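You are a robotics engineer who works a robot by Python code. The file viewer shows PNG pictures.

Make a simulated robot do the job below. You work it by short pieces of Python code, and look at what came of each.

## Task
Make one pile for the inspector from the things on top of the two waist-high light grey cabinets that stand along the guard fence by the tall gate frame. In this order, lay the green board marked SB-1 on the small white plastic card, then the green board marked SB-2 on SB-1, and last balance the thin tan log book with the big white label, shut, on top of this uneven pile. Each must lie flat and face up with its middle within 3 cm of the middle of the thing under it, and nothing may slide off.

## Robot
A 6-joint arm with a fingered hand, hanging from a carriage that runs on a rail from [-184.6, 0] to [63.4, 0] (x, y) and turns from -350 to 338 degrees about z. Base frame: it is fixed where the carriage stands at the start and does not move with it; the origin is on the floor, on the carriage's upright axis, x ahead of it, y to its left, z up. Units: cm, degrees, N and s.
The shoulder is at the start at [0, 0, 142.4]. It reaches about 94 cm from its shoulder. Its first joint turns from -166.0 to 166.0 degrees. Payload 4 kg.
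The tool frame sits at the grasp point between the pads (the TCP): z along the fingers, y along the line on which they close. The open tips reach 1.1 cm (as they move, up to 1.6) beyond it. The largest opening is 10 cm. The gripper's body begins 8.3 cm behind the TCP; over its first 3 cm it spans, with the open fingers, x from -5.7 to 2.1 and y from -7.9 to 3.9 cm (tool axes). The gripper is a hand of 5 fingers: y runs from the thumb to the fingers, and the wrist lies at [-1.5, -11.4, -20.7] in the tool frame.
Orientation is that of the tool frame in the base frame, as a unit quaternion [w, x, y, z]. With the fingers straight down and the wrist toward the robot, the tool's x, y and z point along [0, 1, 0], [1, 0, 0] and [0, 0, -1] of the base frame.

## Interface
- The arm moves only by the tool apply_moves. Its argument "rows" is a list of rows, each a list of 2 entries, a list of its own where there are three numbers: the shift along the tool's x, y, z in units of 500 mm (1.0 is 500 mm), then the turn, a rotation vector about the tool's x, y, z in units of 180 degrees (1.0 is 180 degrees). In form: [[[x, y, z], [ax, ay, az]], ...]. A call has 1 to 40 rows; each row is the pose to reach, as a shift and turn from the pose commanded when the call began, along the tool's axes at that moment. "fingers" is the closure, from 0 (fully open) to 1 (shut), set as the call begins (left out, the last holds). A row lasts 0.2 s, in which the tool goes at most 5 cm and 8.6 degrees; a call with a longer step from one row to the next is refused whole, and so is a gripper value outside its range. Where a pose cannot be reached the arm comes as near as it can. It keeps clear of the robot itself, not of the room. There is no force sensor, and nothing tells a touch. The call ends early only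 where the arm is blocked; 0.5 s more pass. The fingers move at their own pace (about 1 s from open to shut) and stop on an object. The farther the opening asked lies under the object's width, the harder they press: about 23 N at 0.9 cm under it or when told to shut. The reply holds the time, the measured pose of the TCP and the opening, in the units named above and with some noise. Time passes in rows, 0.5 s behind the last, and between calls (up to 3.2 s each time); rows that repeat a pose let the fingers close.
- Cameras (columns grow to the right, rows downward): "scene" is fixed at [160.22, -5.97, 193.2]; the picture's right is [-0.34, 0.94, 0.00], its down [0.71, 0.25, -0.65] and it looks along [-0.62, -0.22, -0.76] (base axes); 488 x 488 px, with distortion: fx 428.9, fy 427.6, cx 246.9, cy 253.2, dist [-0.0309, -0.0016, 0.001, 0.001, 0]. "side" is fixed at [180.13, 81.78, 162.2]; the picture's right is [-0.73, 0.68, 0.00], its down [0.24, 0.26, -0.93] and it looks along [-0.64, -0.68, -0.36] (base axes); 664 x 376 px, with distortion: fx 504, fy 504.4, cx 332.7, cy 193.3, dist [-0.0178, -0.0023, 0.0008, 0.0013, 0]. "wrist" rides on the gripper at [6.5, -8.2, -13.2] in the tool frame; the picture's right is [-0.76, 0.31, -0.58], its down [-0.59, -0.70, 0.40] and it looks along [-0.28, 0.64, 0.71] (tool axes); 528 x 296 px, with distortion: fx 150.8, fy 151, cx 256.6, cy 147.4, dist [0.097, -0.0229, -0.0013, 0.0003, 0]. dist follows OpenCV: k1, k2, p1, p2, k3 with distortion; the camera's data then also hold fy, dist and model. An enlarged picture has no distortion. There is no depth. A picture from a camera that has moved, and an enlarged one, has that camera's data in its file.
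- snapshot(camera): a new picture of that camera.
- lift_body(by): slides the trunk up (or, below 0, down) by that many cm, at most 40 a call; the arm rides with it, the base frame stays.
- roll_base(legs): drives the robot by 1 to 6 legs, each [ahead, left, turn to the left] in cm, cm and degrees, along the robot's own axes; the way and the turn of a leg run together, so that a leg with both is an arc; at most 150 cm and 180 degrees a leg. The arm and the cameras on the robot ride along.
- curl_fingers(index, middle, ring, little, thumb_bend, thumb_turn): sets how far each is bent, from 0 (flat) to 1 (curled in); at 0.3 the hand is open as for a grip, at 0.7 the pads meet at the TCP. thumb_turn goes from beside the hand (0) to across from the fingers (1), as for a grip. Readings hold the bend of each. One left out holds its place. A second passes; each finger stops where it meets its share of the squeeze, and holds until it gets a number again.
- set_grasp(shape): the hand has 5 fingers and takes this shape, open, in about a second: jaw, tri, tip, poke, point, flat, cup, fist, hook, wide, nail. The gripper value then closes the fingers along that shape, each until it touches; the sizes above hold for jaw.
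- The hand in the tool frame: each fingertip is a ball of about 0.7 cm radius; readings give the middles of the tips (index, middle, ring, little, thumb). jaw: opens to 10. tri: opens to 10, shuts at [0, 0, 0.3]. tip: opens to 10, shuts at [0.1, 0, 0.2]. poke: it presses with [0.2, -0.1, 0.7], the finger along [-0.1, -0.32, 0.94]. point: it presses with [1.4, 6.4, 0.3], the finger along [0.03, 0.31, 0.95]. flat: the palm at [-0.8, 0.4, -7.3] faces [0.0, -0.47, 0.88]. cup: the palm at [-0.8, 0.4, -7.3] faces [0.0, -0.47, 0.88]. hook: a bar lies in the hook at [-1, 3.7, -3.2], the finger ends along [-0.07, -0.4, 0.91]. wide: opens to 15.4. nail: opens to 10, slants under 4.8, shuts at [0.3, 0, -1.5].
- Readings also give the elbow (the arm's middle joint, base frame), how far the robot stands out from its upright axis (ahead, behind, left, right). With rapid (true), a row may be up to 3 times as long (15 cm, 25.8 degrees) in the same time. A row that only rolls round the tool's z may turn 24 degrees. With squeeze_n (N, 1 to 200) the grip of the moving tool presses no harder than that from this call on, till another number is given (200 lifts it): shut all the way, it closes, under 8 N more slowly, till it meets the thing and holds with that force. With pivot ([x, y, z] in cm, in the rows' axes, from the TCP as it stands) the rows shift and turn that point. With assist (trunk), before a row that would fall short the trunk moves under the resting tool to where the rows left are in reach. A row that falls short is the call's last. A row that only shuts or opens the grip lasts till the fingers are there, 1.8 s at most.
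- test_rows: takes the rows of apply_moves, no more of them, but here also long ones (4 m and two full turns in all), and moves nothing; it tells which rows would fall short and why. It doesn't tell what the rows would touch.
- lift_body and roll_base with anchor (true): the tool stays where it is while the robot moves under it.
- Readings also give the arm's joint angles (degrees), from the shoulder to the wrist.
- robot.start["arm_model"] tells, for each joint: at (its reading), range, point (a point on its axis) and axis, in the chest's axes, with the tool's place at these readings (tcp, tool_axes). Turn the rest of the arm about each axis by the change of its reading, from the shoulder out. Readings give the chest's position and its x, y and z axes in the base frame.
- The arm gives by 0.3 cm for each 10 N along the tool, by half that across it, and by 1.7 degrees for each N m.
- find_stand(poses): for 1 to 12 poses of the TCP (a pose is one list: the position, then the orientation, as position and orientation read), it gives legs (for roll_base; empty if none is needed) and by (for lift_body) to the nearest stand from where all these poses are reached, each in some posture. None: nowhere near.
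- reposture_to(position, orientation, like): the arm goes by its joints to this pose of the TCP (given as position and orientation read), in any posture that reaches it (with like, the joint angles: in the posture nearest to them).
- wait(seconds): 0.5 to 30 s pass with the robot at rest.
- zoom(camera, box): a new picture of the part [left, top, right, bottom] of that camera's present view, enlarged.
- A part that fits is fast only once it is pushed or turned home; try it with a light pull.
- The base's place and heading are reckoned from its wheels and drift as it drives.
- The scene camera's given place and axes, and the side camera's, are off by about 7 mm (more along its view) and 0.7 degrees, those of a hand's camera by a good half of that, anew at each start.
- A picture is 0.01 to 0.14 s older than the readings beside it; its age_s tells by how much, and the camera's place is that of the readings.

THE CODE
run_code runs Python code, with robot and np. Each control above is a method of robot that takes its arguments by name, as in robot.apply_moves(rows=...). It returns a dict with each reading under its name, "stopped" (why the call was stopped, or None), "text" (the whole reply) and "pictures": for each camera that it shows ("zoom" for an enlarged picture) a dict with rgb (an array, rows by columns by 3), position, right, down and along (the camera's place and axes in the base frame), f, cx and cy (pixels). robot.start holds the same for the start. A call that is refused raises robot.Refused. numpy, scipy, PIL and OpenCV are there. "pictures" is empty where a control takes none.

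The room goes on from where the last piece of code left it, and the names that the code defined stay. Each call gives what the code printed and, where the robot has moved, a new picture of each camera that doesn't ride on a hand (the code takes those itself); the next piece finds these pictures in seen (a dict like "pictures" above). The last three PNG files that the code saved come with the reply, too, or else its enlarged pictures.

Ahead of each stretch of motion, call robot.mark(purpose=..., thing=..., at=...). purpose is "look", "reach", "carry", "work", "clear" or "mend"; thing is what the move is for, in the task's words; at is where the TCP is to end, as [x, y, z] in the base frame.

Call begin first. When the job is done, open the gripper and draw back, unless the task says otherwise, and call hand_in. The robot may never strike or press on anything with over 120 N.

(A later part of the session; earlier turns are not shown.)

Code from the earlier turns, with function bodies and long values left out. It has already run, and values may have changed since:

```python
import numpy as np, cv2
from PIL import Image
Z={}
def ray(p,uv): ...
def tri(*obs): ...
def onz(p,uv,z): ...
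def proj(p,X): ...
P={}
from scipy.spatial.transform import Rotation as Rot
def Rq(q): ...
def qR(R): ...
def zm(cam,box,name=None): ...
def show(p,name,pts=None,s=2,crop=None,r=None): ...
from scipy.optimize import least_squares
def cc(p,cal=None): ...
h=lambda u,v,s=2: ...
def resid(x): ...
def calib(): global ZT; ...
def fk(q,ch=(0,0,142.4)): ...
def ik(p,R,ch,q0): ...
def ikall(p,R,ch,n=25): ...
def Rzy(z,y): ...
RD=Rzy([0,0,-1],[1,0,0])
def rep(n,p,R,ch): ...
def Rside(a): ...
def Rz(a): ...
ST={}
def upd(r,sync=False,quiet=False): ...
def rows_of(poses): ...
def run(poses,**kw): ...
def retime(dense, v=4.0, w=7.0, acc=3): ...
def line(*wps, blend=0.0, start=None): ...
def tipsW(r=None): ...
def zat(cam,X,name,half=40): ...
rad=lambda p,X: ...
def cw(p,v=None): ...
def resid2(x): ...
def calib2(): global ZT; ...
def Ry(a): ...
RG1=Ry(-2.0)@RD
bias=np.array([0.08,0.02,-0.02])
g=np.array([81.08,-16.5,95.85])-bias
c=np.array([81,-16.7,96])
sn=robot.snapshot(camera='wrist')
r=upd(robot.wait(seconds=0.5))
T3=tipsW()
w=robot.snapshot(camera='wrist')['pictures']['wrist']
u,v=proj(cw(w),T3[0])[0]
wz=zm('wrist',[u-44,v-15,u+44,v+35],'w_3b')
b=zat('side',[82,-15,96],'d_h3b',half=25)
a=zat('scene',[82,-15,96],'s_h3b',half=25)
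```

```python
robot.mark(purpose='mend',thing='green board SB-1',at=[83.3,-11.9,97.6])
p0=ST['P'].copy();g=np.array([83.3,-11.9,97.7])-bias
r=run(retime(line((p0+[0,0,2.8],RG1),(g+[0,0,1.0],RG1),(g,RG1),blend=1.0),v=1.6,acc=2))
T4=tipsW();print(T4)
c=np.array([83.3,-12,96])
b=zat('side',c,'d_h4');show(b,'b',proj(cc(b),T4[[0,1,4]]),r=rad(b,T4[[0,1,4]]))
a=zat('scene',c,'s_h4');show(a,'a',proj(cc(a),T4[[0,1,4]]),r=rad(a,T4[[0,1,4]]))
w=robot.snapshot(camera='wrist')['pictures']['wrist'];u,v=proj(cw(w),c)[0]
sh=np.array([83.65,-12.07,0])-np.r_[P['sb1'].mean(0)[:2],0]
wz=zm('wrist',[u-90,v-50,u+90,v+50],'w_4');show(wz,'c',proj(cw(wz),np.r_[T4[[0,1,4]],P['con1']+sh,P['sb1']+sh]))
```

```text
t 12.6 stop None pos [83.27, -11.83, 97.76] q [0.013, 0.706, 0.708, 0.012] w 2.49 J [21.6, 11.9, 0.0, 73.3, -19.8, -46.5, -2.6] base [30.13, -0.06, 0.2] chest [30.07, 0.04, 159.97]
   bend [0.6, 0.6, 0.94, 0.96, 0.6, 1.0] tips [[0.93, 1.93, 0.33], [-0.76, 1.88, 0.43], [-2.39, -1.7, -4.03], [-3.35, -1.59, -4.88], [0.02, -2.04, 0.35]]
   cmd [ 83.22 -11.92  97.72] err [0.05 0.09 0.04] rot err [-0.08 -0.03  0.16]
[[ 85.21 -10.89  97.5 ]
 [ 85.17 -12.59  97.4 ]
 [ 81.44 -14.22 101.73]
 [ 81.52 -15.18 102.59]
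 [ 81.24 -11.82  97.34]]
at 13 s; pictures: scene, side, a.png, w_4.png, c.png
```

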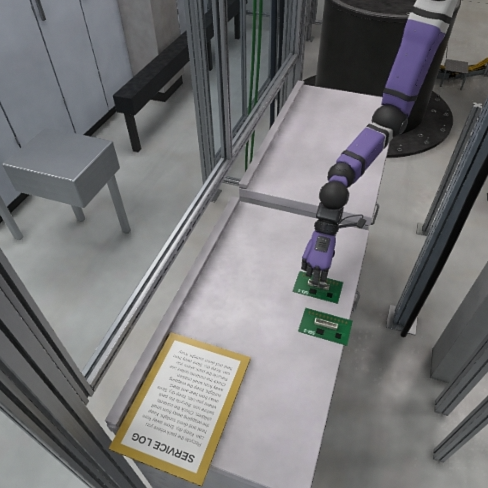

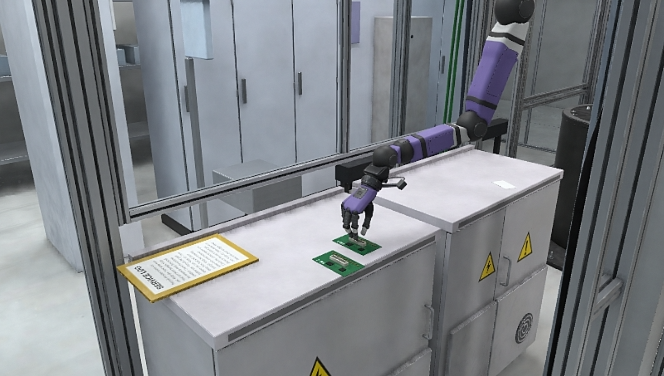

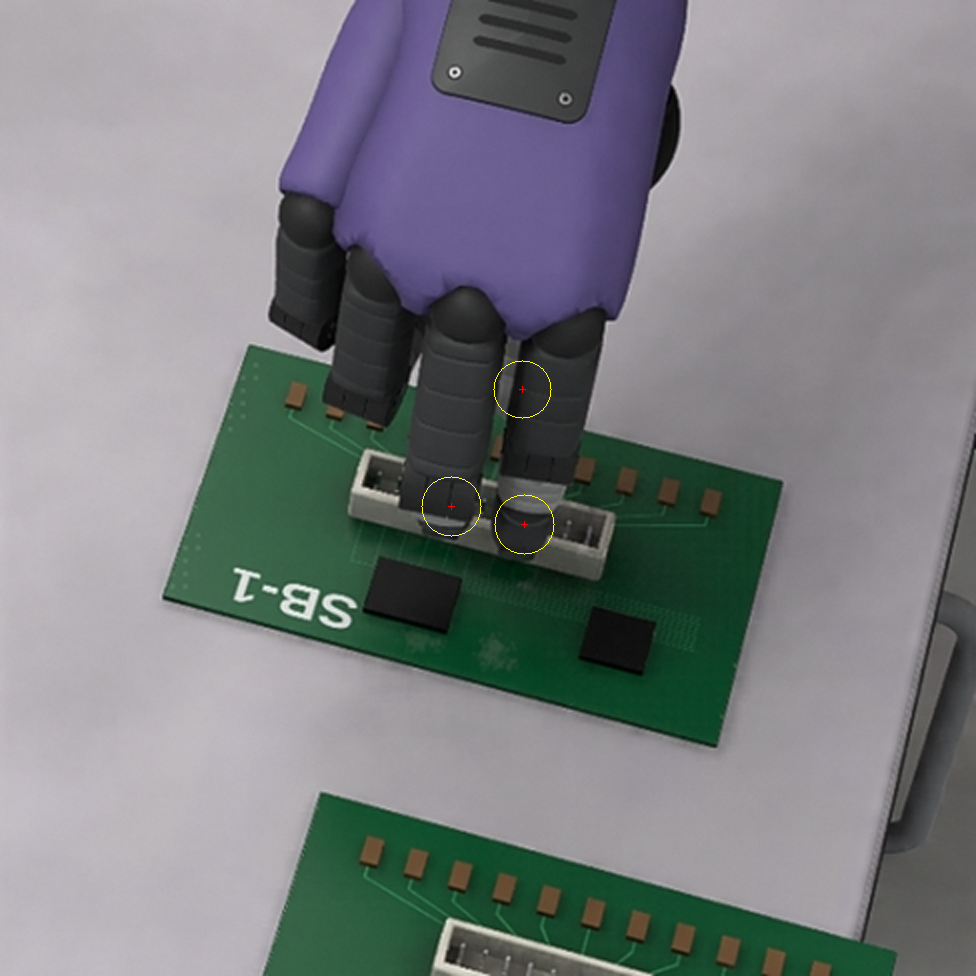

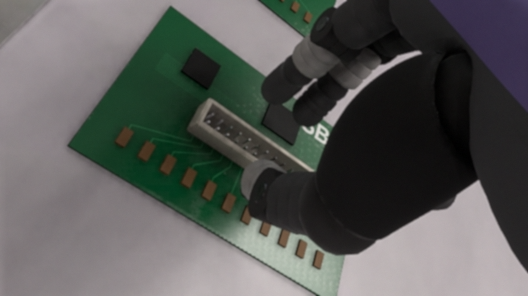

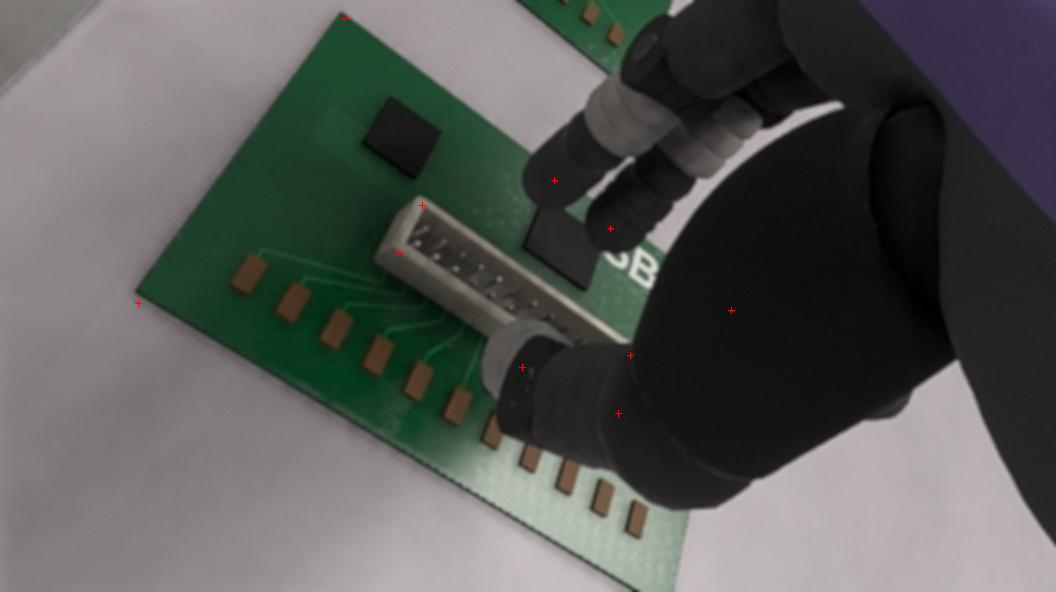

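```python
robot.mark(purpose='reach',thing='green board SB-1',at=[83.4,-11.8,95.95])
g=np.array([83.35,-11.8,96.0])-np.array([0.05,0.07,0.02])
r=run(retime(line((g,RG1)),v=0.55,acc=2))
T5=tipsW();print(T5)
b=zat('side',c,'d_h5',half=25);show(b,'b',proj(cc(b),T5[[0,1,4]]),r=rad(b,T5[[0,1,4]]))
w=robot.snapshot(camera='wrist')['pictures']['wrist'];u,v=proj(cw(w),c)[0]
wz=zm('wrist',[u-60,v-34,u+60,v+34]);show(wz,'c',proj(cw(wz),np.r_[T5[[0,1,4]],P['con1']+sh,P['sb1']+sh]))
```

```text
t 14.0 stop None pos [83.22, -11.82, 95.99] q [0.013, 0.706, 0.708, 0.012] w 2.5 J [21.4, 12.6, 0.0, 69.2, -18.5, -43.3, -4.1] base [30.13, -0.06, 0.2] chest [30.07, 0.04, 159.97]
   bend [0.6, 0.6, 0.94, 0.96, 0.6, 1.0] tips [[0.93, 1.93, 0.33], [-0.76, 1.88, 0.43], [-2.39, -1.7, -4.03], [-3.35, -1.59, -4.88], [0.02, -2.04, 0.35]]
   cmd [ 83.3  -11.87  95.98] err [-0.08  0.05  0.01] rot err [-0.08 -0.03  0.16]
[[ 85.16 -10.88  95.73]
 [ 85.12 -12.58  95.63]
 [ 81.39 -14.21  99.96]
 [ 81.47 -15.17 100.82]
 [ 81.19 -11.81  95.57]]
at 14 s; pictures: scene, side, d_h5.png, b.png, c.png
```

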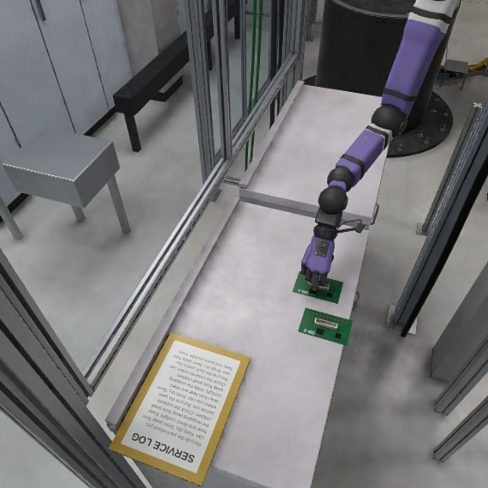

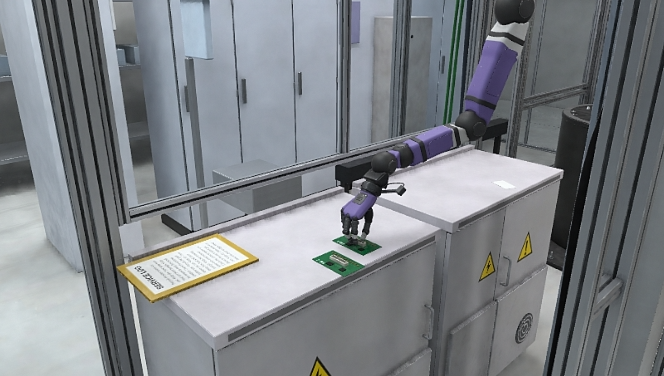

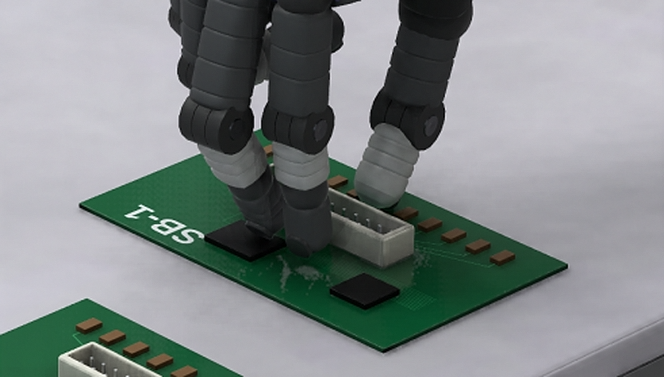

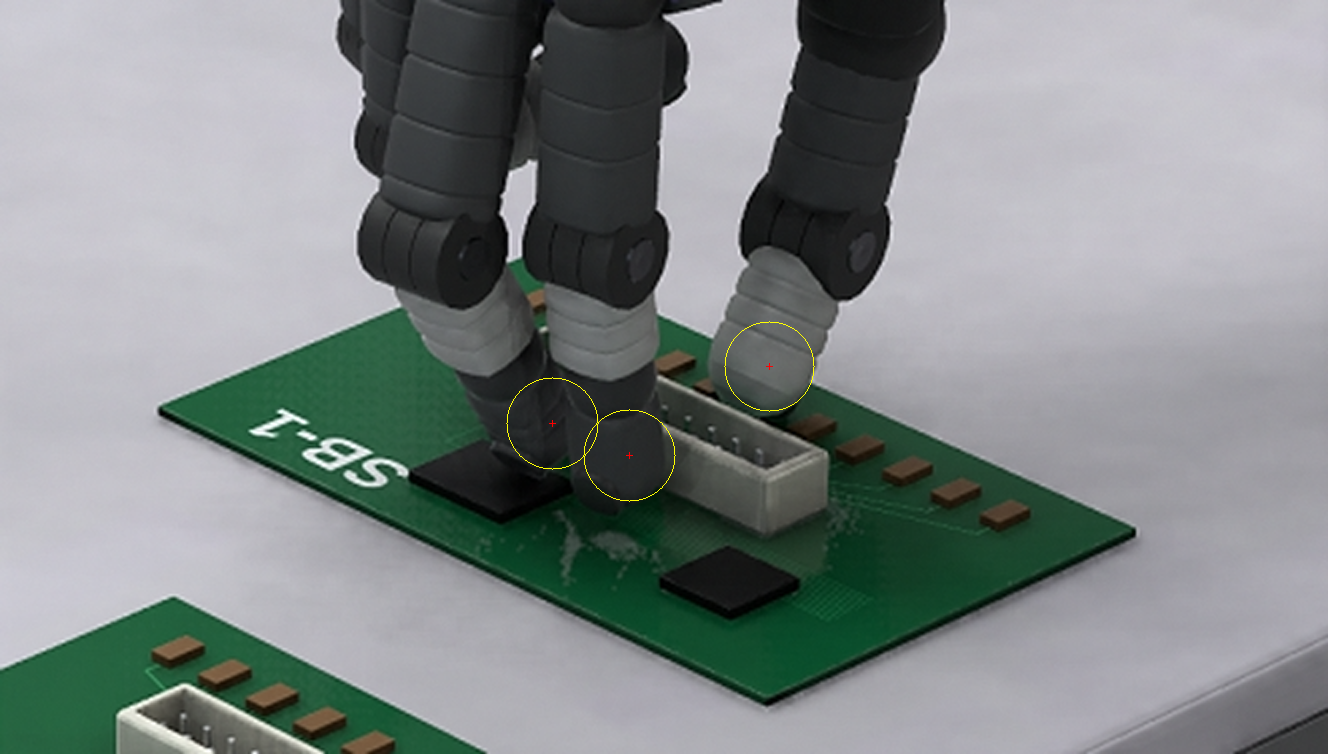

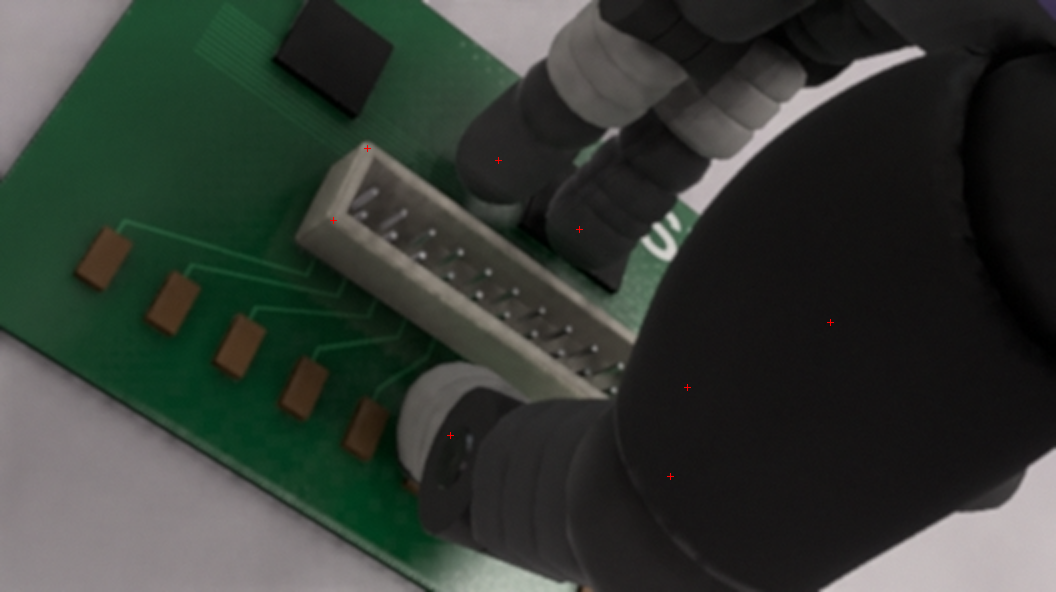

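```python
g=ST['P']+[0.03,0,-0.15]
r=run([(g,RG1),(g,RG1),(g,RG1)],fingers=1.0,squeeze_n=8)
T6=tipsW();print(T6)
b=zat('side',c,'d_h6',half=25);show(b,'b',proj(cc(b),T6[[0,1,4]]),r=rad(b,T6[[0,1,4]]))
w=robot.snapshot(camera='wrist')['pictures']['wrist'];u,v=proj(cw(w),c)[0]
wz=zm('wrist',[u-90,v-50,u+90,v+50],'w_6');show(wz,'c',proj(cw(wz),np.r_[T6[[0,1,4]],P['con1']+sh,P['sb1']+sh]))
```

```text
t 15.0 stop None pos [83.41, -11.76, 95.95] q [0.012, 0.706, 0.708, 0.012] w 1.16 J [21.3, 12.8, 0.0, 68.9, -18.4, -43.3, -4.1] base [30.12, -0.06, 0.2] chest [30.07, 0.04, 159.97]
   bend [0.64, 0.64, 0.94, 0.96, 0.66, 1.0] tips [[0.87, 1.53, 0.36], [-0.87, 1.35, 0.38], [-2.39, -1.7, -4.03], [-3.35, -1.59, -4.88], [-0.03, -1.29, 0.32]]
   cmd [ 83.33 -11.87  95.83] err [0.08 0.11 0.12] rot err [-0.    0.06  0.16]
[[ 84.95 -10.89  95.64]
 [ 84.77 -12.63  95.62]
 [ 81.58 -14.15  99.92]
 [ 81.66 -15.11 100.77]
 [ 82.13 -11.79  95.59]]
at 15 s; pictures: scene, side, b.png, w_6.png, c.png
```

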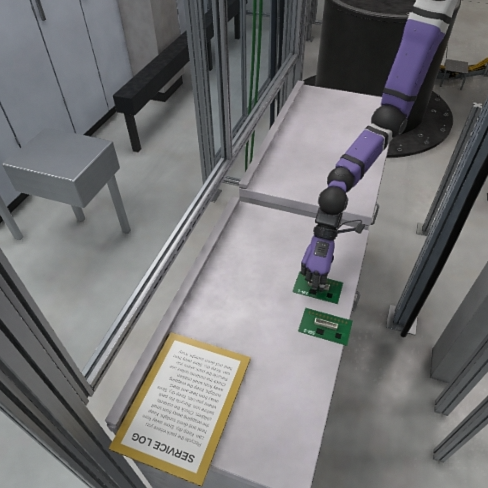

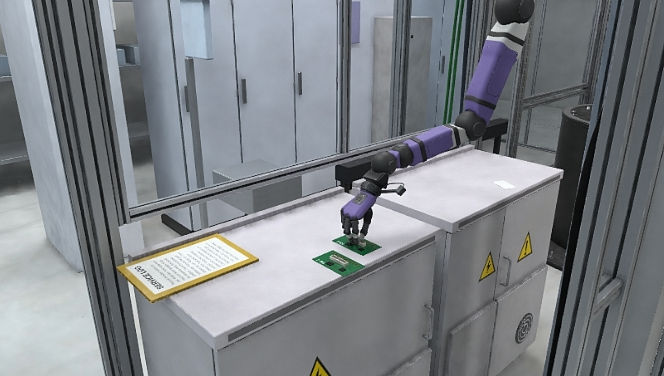

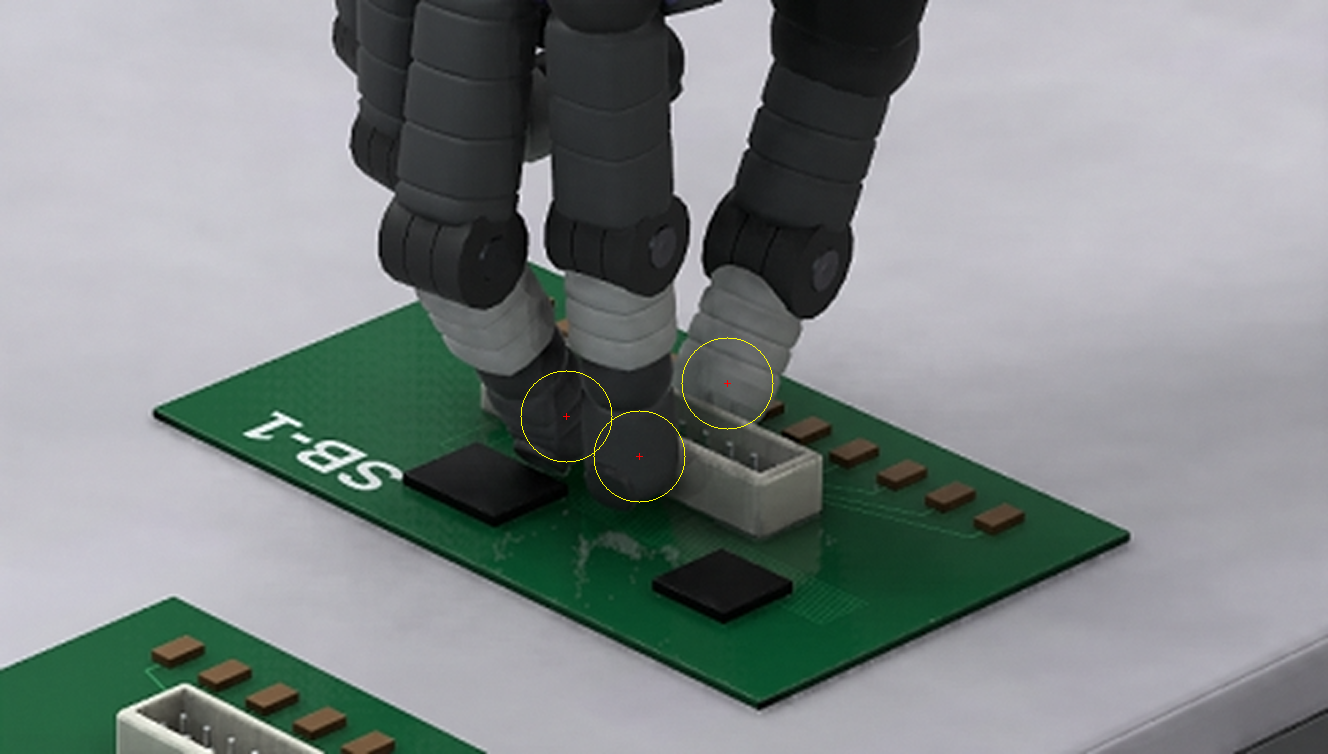

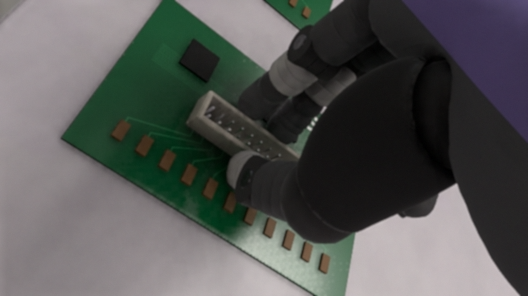

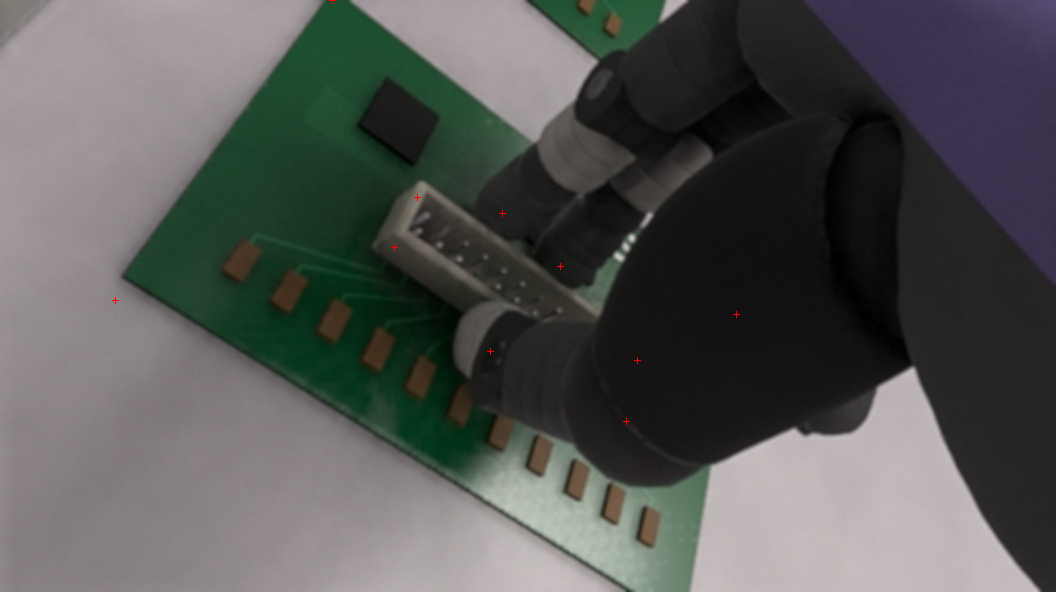

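```python
GRIP1=dict(P=np.array(r['position']),cmd=ST['P'].copy())
robot.mark(purpose='carry',thing='green board SB-1',at=[4.5,-8.4,96.0])
p0=ST['P'].copy()
d=line((p0+[0,0,4.5],RG1),(np.array([72,-8.4,101.0]),RG1),blend=2.0)
poses=[(p0+[0,0,0.35],RG1)]+retime(d[4:],v=2.6,acc=3)
r=run(poses)
c=np.array(r['position'])
b=zat('side',c,'d_h7');a=zat('scene',c,'s_h7');show(a,'a');show(b,'b')
w=robot.snapshot(camera='wrist')['pictures']['wrist'];u,v=proj(cw(w),c)[0]
wz=zm('wrist',[u-90,v-50,u+90,v+50],'w_7');show(wz,'c')
```

```text
t 17.3 stop None pos [72.14, -8.27, 101.16] q [0.012, 0.706, 0.708, 0.013] w 1.28 J [24.9, -7.0, 0.0, 101.3, -27.4, -54.8, 3.1] base [30.13, -0.06, 0.2] chest [30.07, 0.04, 159.97]
   bend [0.66, 0.66, 1.0, 1.0, 0.65, 1.0] tips [[0.83, 1.31, 0.26], [-0.78, 1.26, 0.38], [-2.3, -1.98, -5.33], [-3.1, -1.76, -6.34], [0.14, -1.21, 0.18]]
   cmd [ 72.   -8.4 101. ] err [0.14 0.13 0.16] rot err [ 0.08 -0.03  0.16]
at 17 s; pictures: scene, side, b.png, w_7.png, c.png
```

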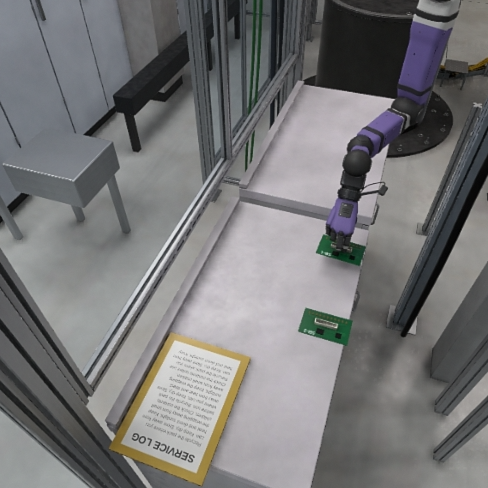

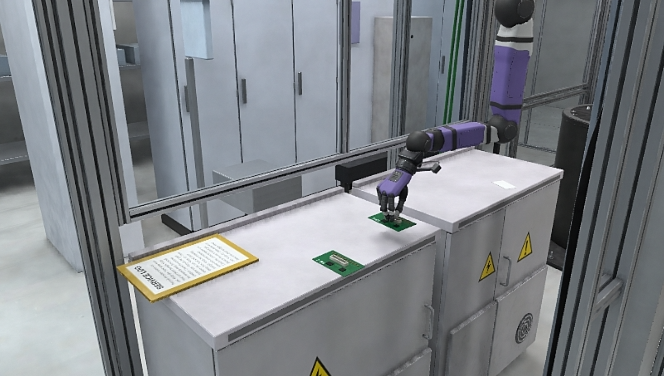

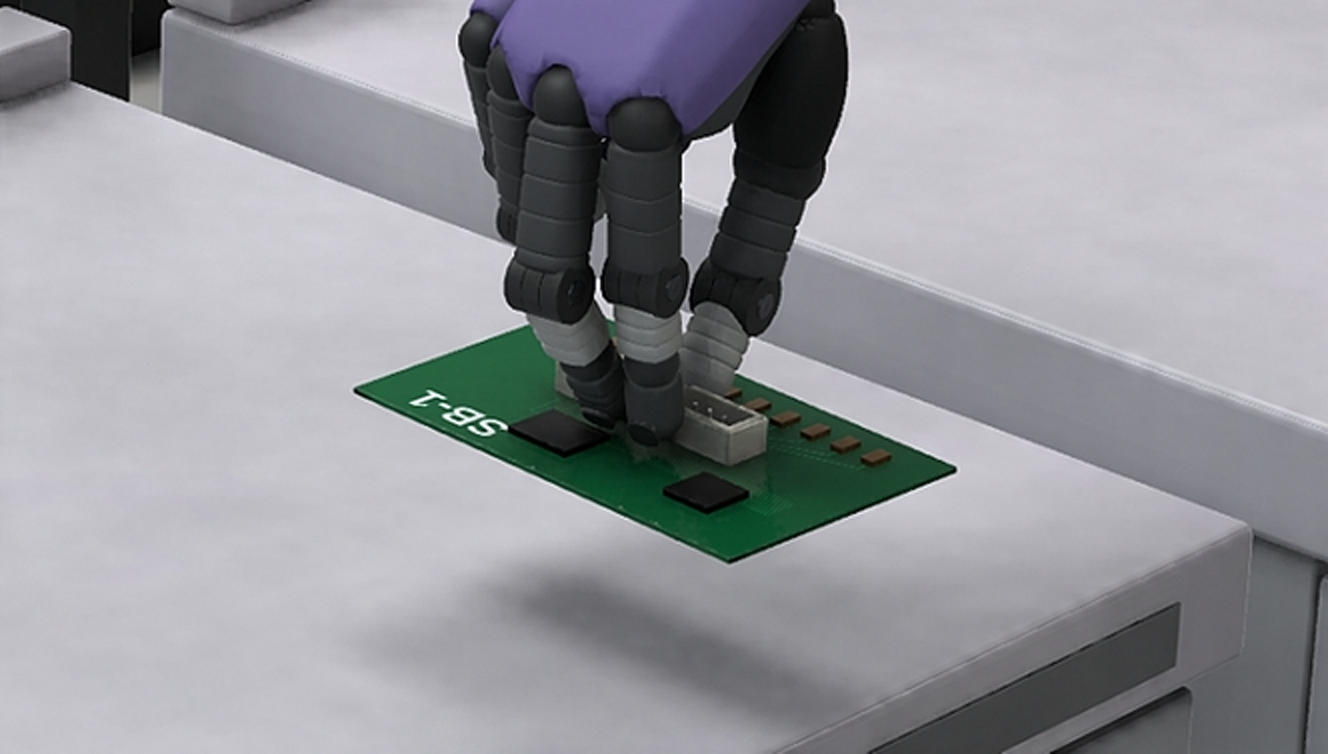

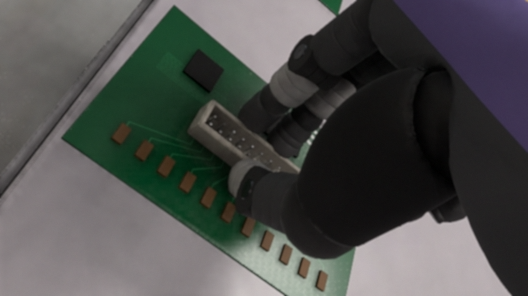

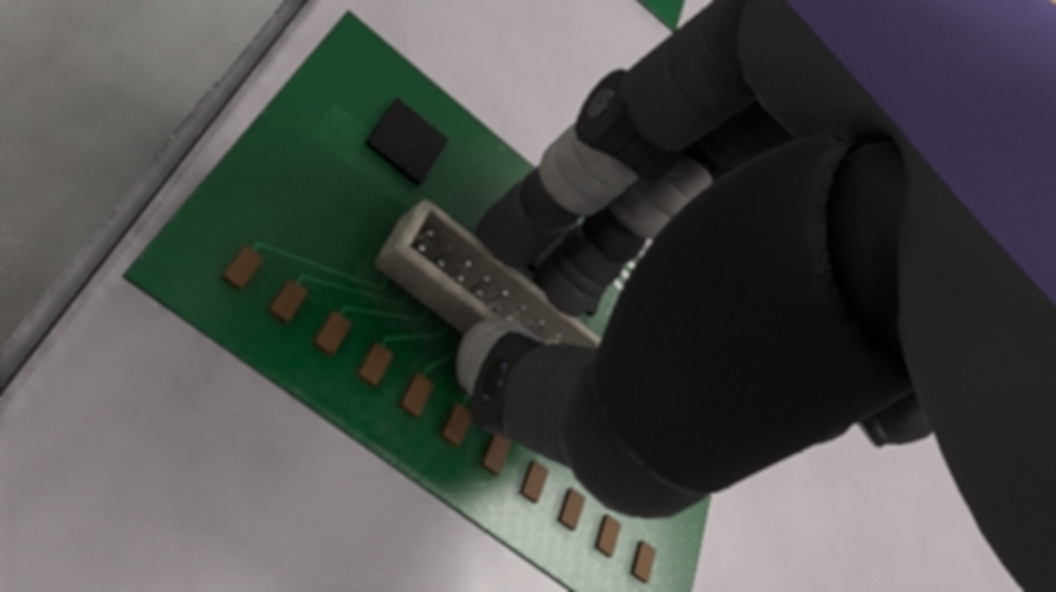

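```python
from scipy.ndimage import map_coordinates,gaussian_filter
def campic(p): return cw(p) if p['cam']=='wrist' else cc(p)
def slabR(x): return Rot.from_euler('zyx',[x[5],x[4],x[3]],degrees=True).as_matrix()
def slab_pts(x,dims,campos,n=24):
    # x: centre of top face, rx,ry,rz ; silhouette edge samples
    R=slabR(x);hx,hy,t=dims[0]/2,dims[1]/2,dims[2];cl=R.T@(campos-x[:3]);out=[]
    for ax,sg in ((0,1),(0,-1),(1,1),(1,-1)):
        hh=(hx,hy);near=cl[ax]*sg>hh[ax]
        for f in np.linspace(-.92,.92,n):
            q=np.zeros(3);q[ax]=sg*hh[ax];q[1-ax]=f*hh[1-ax];q[2]=-t if near else 0
            tv=np.zeros(3);tv[1-ax]=1;ov=np.zeros(3);ov[ax]=sg;out.append((q,tv,ov))
    return out
def fit_slab(pics,x0,dims,kind='green',free=(0,1,2,3,4,5),search=(14,7,4),name=None,verbose=True,freedims=False):
    x=np.array(x0,float);free=list(free);dims=list(dims)
    for S in search:
        obs=[]
        for p in pics:
            q=campic(p);im=gaussian_filter(p['rgb'].astype(float),(0.7,0.7,0));R=slabR(x)
            ch=im[...,0] if kind=='green' else im[...,2]
            for l,tv,ov in slab_pts(x,dims,q['position']):
                X=x[:3]+R@l;uv,u2,u3=proj(q,np.array([X,X+.1*R@tv,X+.1*R@ov]));t=(u2-uv)/np.linalg.norm(u2-uv);nn=np.array([-t[1],t[0]]);nn*=np.sign(nn@(u3-uv))
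                ss=np.arange(-S-4,S+4.01,.25);pp=uv+ss[:,None]*nn
                if pp.min()<1 or pp[:,0].max()>im.shape[1]-2 or pp[:,1].max()>im.shape[0]-2: continue
                pr=np.mean([map_coordinates(ch,[(pp+k*t)[:,1],(pp+k*t)[:,0]],order=1) for k in(-1.5,0,1.5)],0);gq=np.gradient(pr,ss)
                i=16+np.argmax(gq[16:-16])
                if gq[i]<6: continue
                wv=np.clip(gq[i-8:i+9]-.4*gq[i],0,None);s0=(wv*ss[i-8:i+9]).sum()/wv.sum()
                cin=np.array([map_coordinates(im[...,k],[[(uv+(s0-d)*nn)[1] for d in (3,5,7,9)],[(uv+(s0-d)*nn)[0] for d in (3,5,7,9)]],order=1,mode='nearest').mean() for k in range(3)])
                cout=np.array([map_coordinates(im[...,k],[[(uv+(s0+3.5)*nn)[1]],[(uv+(s0+3.5)*nn)[0]]],order=1,mode='nearest')[0] for k in range(3)])
                if kind=='green' and (cin[1]-cin[0]<12 or cout[1]-cout[0]>10): continue
                if kind=='tan' and (cin[0]-cin[2]<25 or cout[0]-cout[2]>20): continue
                obs.append((q,l/np.array([dims[0],dims[1],1]),uv+s0*nn,nn,id(p)))
        def f(y):
            xx=x.copy();xx[free]=y[:len(free)];R=slabR(xx);dd=np.array([*(y[-2:] if freedims else dims[:2]),1])
            return np.array([(proj(q,xx[:3]+R@(l*dd))[0]-uv)@nn for q,l,uv,nn,_ in obs])
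        s=least_squares(f,np.r_[x[free],dims[:2] if freedims else []],loss='soft_l1' if S>5 else 'cauchy',f_scale=0.7);x[free]=s.x[:len(free)]
        if freedims: dims[:2]=s.x[-2:]
    if verbose: print('fit',x,'dims',np.array(dims),'n',len(obs),'med',np.median(np.abs(s.fun)).round(2))
    if name:
        ims=[]
        for p in pics:
            im=cv2.resize(p['rgb'],None,fx=1.5,fy=1.5,interpolation=cv2.INTER_CUBIC)
            for (q,l,uv,nn,i),e in zip(obs,s.fun):
                if i==id(p): cv2.circle(im,tuple(np.round((uv+.5)*1.5-.5).astype(int)),2,(255,0,0) if abs(e)<1 else (0,0,255),-1)
            ims.append(im)
        H=max(i.shape[0] for i in ims);Image.fromarray(np.hstack([np.pad(i,((0,H-i.shape[0]),(0,0),(0,0))) for i in ims])).save(name+'.png')
    return x
BD=(8,13,0.16)
x=fit_slab([Z['s_h2'],Z['d_h2']],[81.44,-16.68,94.66,0,0,0],BD,freedims=True)
x=fit_slab([Z['s_h4'],Z['d_h4']],[83.65,-12.07,94.66,0,0,0],BD,freedims=True)
x7=fit_slab([Z['s_h7'],Z['d_h7']],[72.5,-8.6,99.8,0,0,0],BD,name='a')
x=fit_slab([Z['w_7']],x7,BD,name='c')
```

```text
fit [ 81.39 -16.71  94.65   0.17  -0.01  -0.05] dims [ 7.97 13.05  0.16] n 185 med 0.04
fit [ 83.76 -12.02  94.65   0.16   0.03   0.13] dims [ 7.96 13.05  0.16] n 173 med 0.06
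fit [72.31 -8.49 99.8  -0.02  0.41 -3.16] dims [ 8.   13.    0.16] n 163 med 0.14
fit [72.38 -8.46 99.84 -0.27  1.13 -3.4 ] dims [ 8.   13.    0.16] n 54 med 0.05
at 17 s; pictures: a.png, c.png
```

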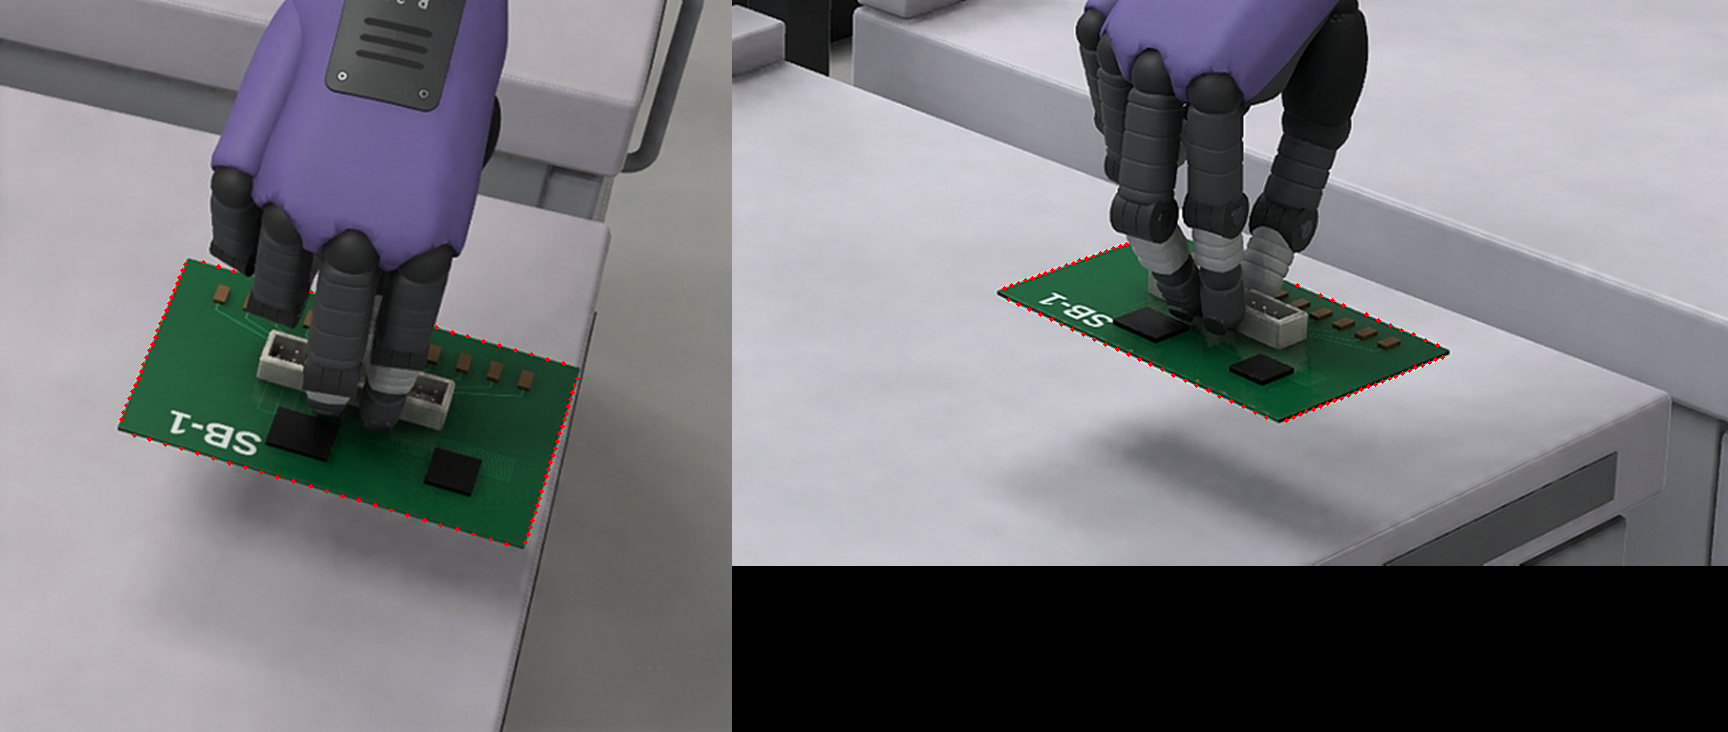

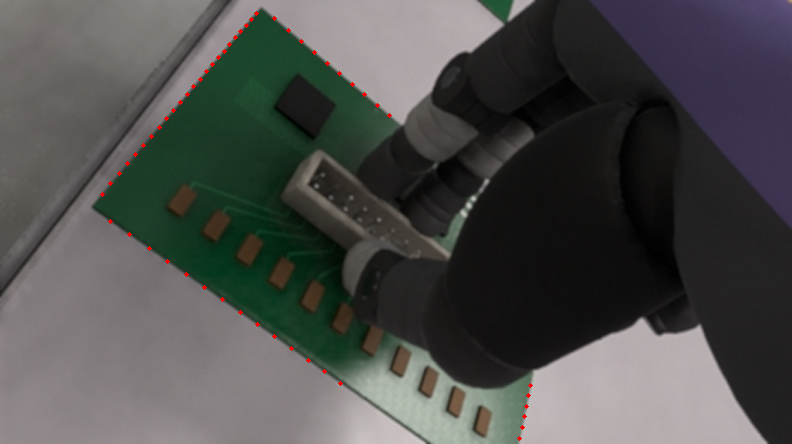

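```python
def roll(dx):
    c0=np.array(ST['r']['chest position']);r=upd(robot.roll_base(legs=[[dx,0,0]]))
    if r['stopped']: print(r['text'])
    ST['P']=ST['P']+[np.array(r['chest position'])[0]-c0[0],0,0];return r
r=roll(-67.5)
c=np.array(r['position'])-[0,0,2.5]
b=zat('side',c,'d_h8');a=zat('scene',c,'s_h8')
x8=fit_slab([a,b],np.r_[x7[:3]+np.array(r['position'])-[72.14,-8.27,101.16],x7[3:]],BD,name='a')
w=robot.snapshot(camera='wrist')['pictures']['wrist'];u,v=proj(cw(w),c)[0]
wz=zm('wrist',[u-110,v-62,u+110,v+62],'w_8');x=fit_slab([wz],x8,BD);show(wz,'c',proj(cw(wz),P['card']))
print(ST['P'])
```

```text
t 21.1 stop None pos [4.65, -8.34, 101.15] q [0.012, 0.706, 0.708, 0.013] w 1.3 J [24.9, -7.0, 0.0, 101.2, -27.5, -54.8, 3.1] base [-37.51, 0.32, -0.1] chest [-37.32, -0.1, 160.06]
   bend [0.66, 0.67, 1.0, 1.0, 0.65, 1.0] tips [[0.83, 1.31, 0.26], [-0.88, 1.04, 0.29], [-2.3, -1.98, -5.33], [-3.1, -1.76, -6.34], [0.06, -1.29, 0.24]]
fit [ 5.14 -8.5  99.85 -1.28 -0.65 -3.64] dims [ 8.   13.    0.16] n 163 med 0.18
fit [ 5.03 -8.6  99.82 -1.85  0.21 -3.86] dims [ 8.   13.    0.16] n 68 med 0.08
[  4.61  -8.4  101.  ]
at 21 s; pictures: scene, side, a.png, w_8.png, c.png
```

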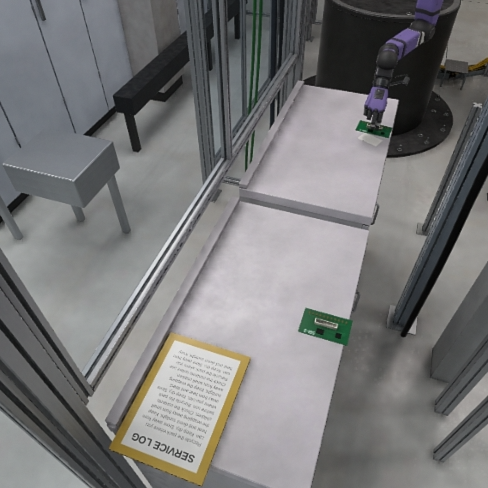

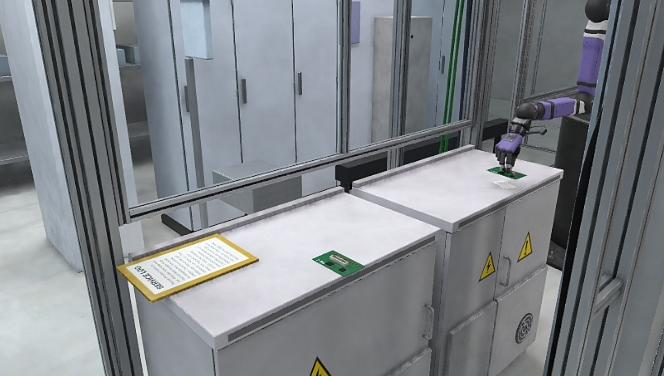

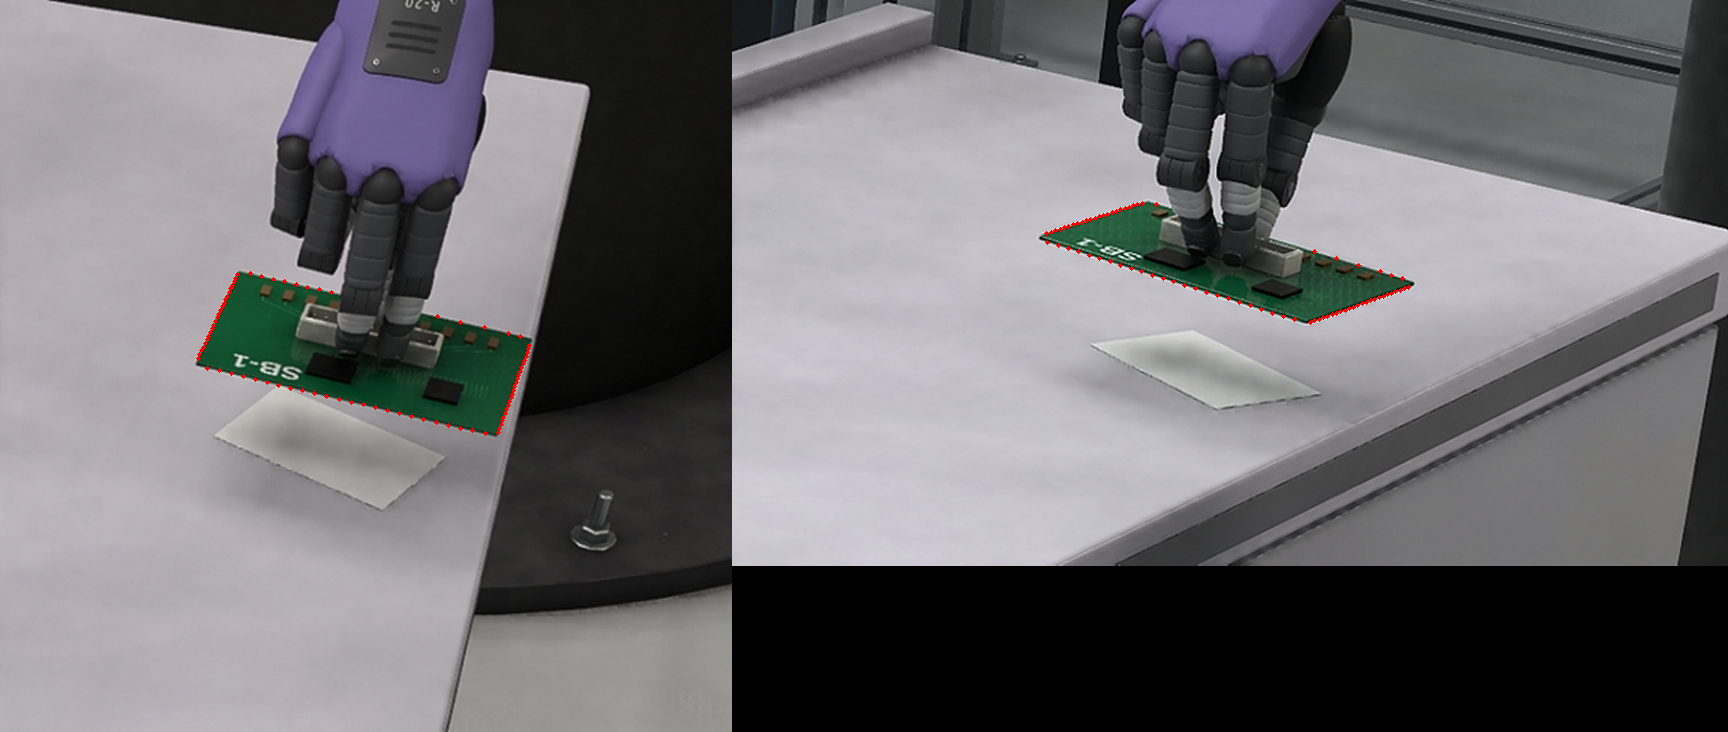

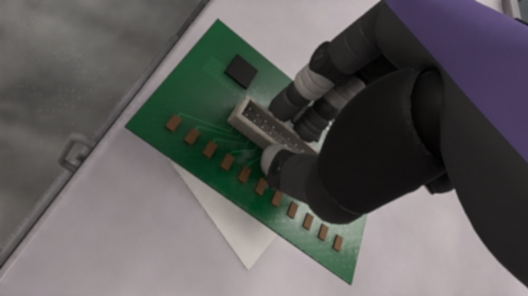

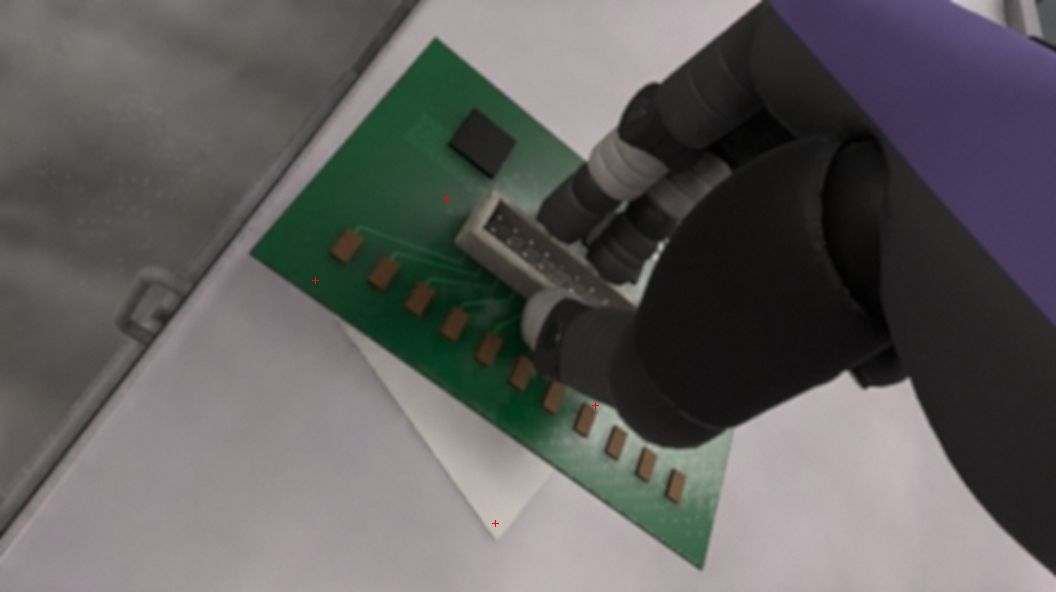

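```python
def aim(x,xt):
    # commanded pose that takes the held slab from pose x to pose xt
    dR=slabR(xt)@slabR(x).T
    return np.array(xt[:3])+dR@(ST['P']-x[:3]),dR@ST['R']
g,Rg=aim(x8,np.array([4.8,-8.7,94.72,0,-0.4,0]));print(g)
robot.mark(purpose='carry',thing='green board SB-1',at=g.round(1).tolist())
poses=retime(line((g+[0,0,0.35],Rg)),v=1.4,acc=2)+[(g,Rg)]
r=run(poses)
c=np.array([4.8,-8.7,95.5]);b=zat('side',c,'d_h9');a=zat('scene',c,'s_h9')
x9=fit_slab([a,b],[4.8,-8.7,94.74,0,0,0],BD,name='a',search=(7,4))
```

```text
[ 4.27 -8.66 95.88]
t 22.5 stop None pos [4.33, -8.66, 95.91] q [0.004, 0.682, 0.731, 0.018] w 1.2 J [27.9, -5.2, 0.0, 90.4, -30.2, -47.1, -2.2] base [-37.54, 0.32, -0.1] chest [-37.36, -0.1, 160.07]
   bend [0.66, 0.66, 1.0, 1.0, 0.66, 1.0] tips [[0.83, 1.31, 0.26], [-0.79, 1.07, 0.44], [-2.3, -1.98, -5.33], [-3.1, -1.76, -6.34], [0.04, -1.27, 0.3]]
   cmd [ 4.27 -8.66 95.88] err [ 0.06 -0.    0.03] rot err [-0.18 -0.08  0.36]
fit [ 4.79 -8.68 94.76  0.08 -0.36  1.49] dims [ 8.   13.    0.16] n 165 med 0.16
at 23 s; pictures: scene, side, d_h9.png, s_h9.png, a.png
```

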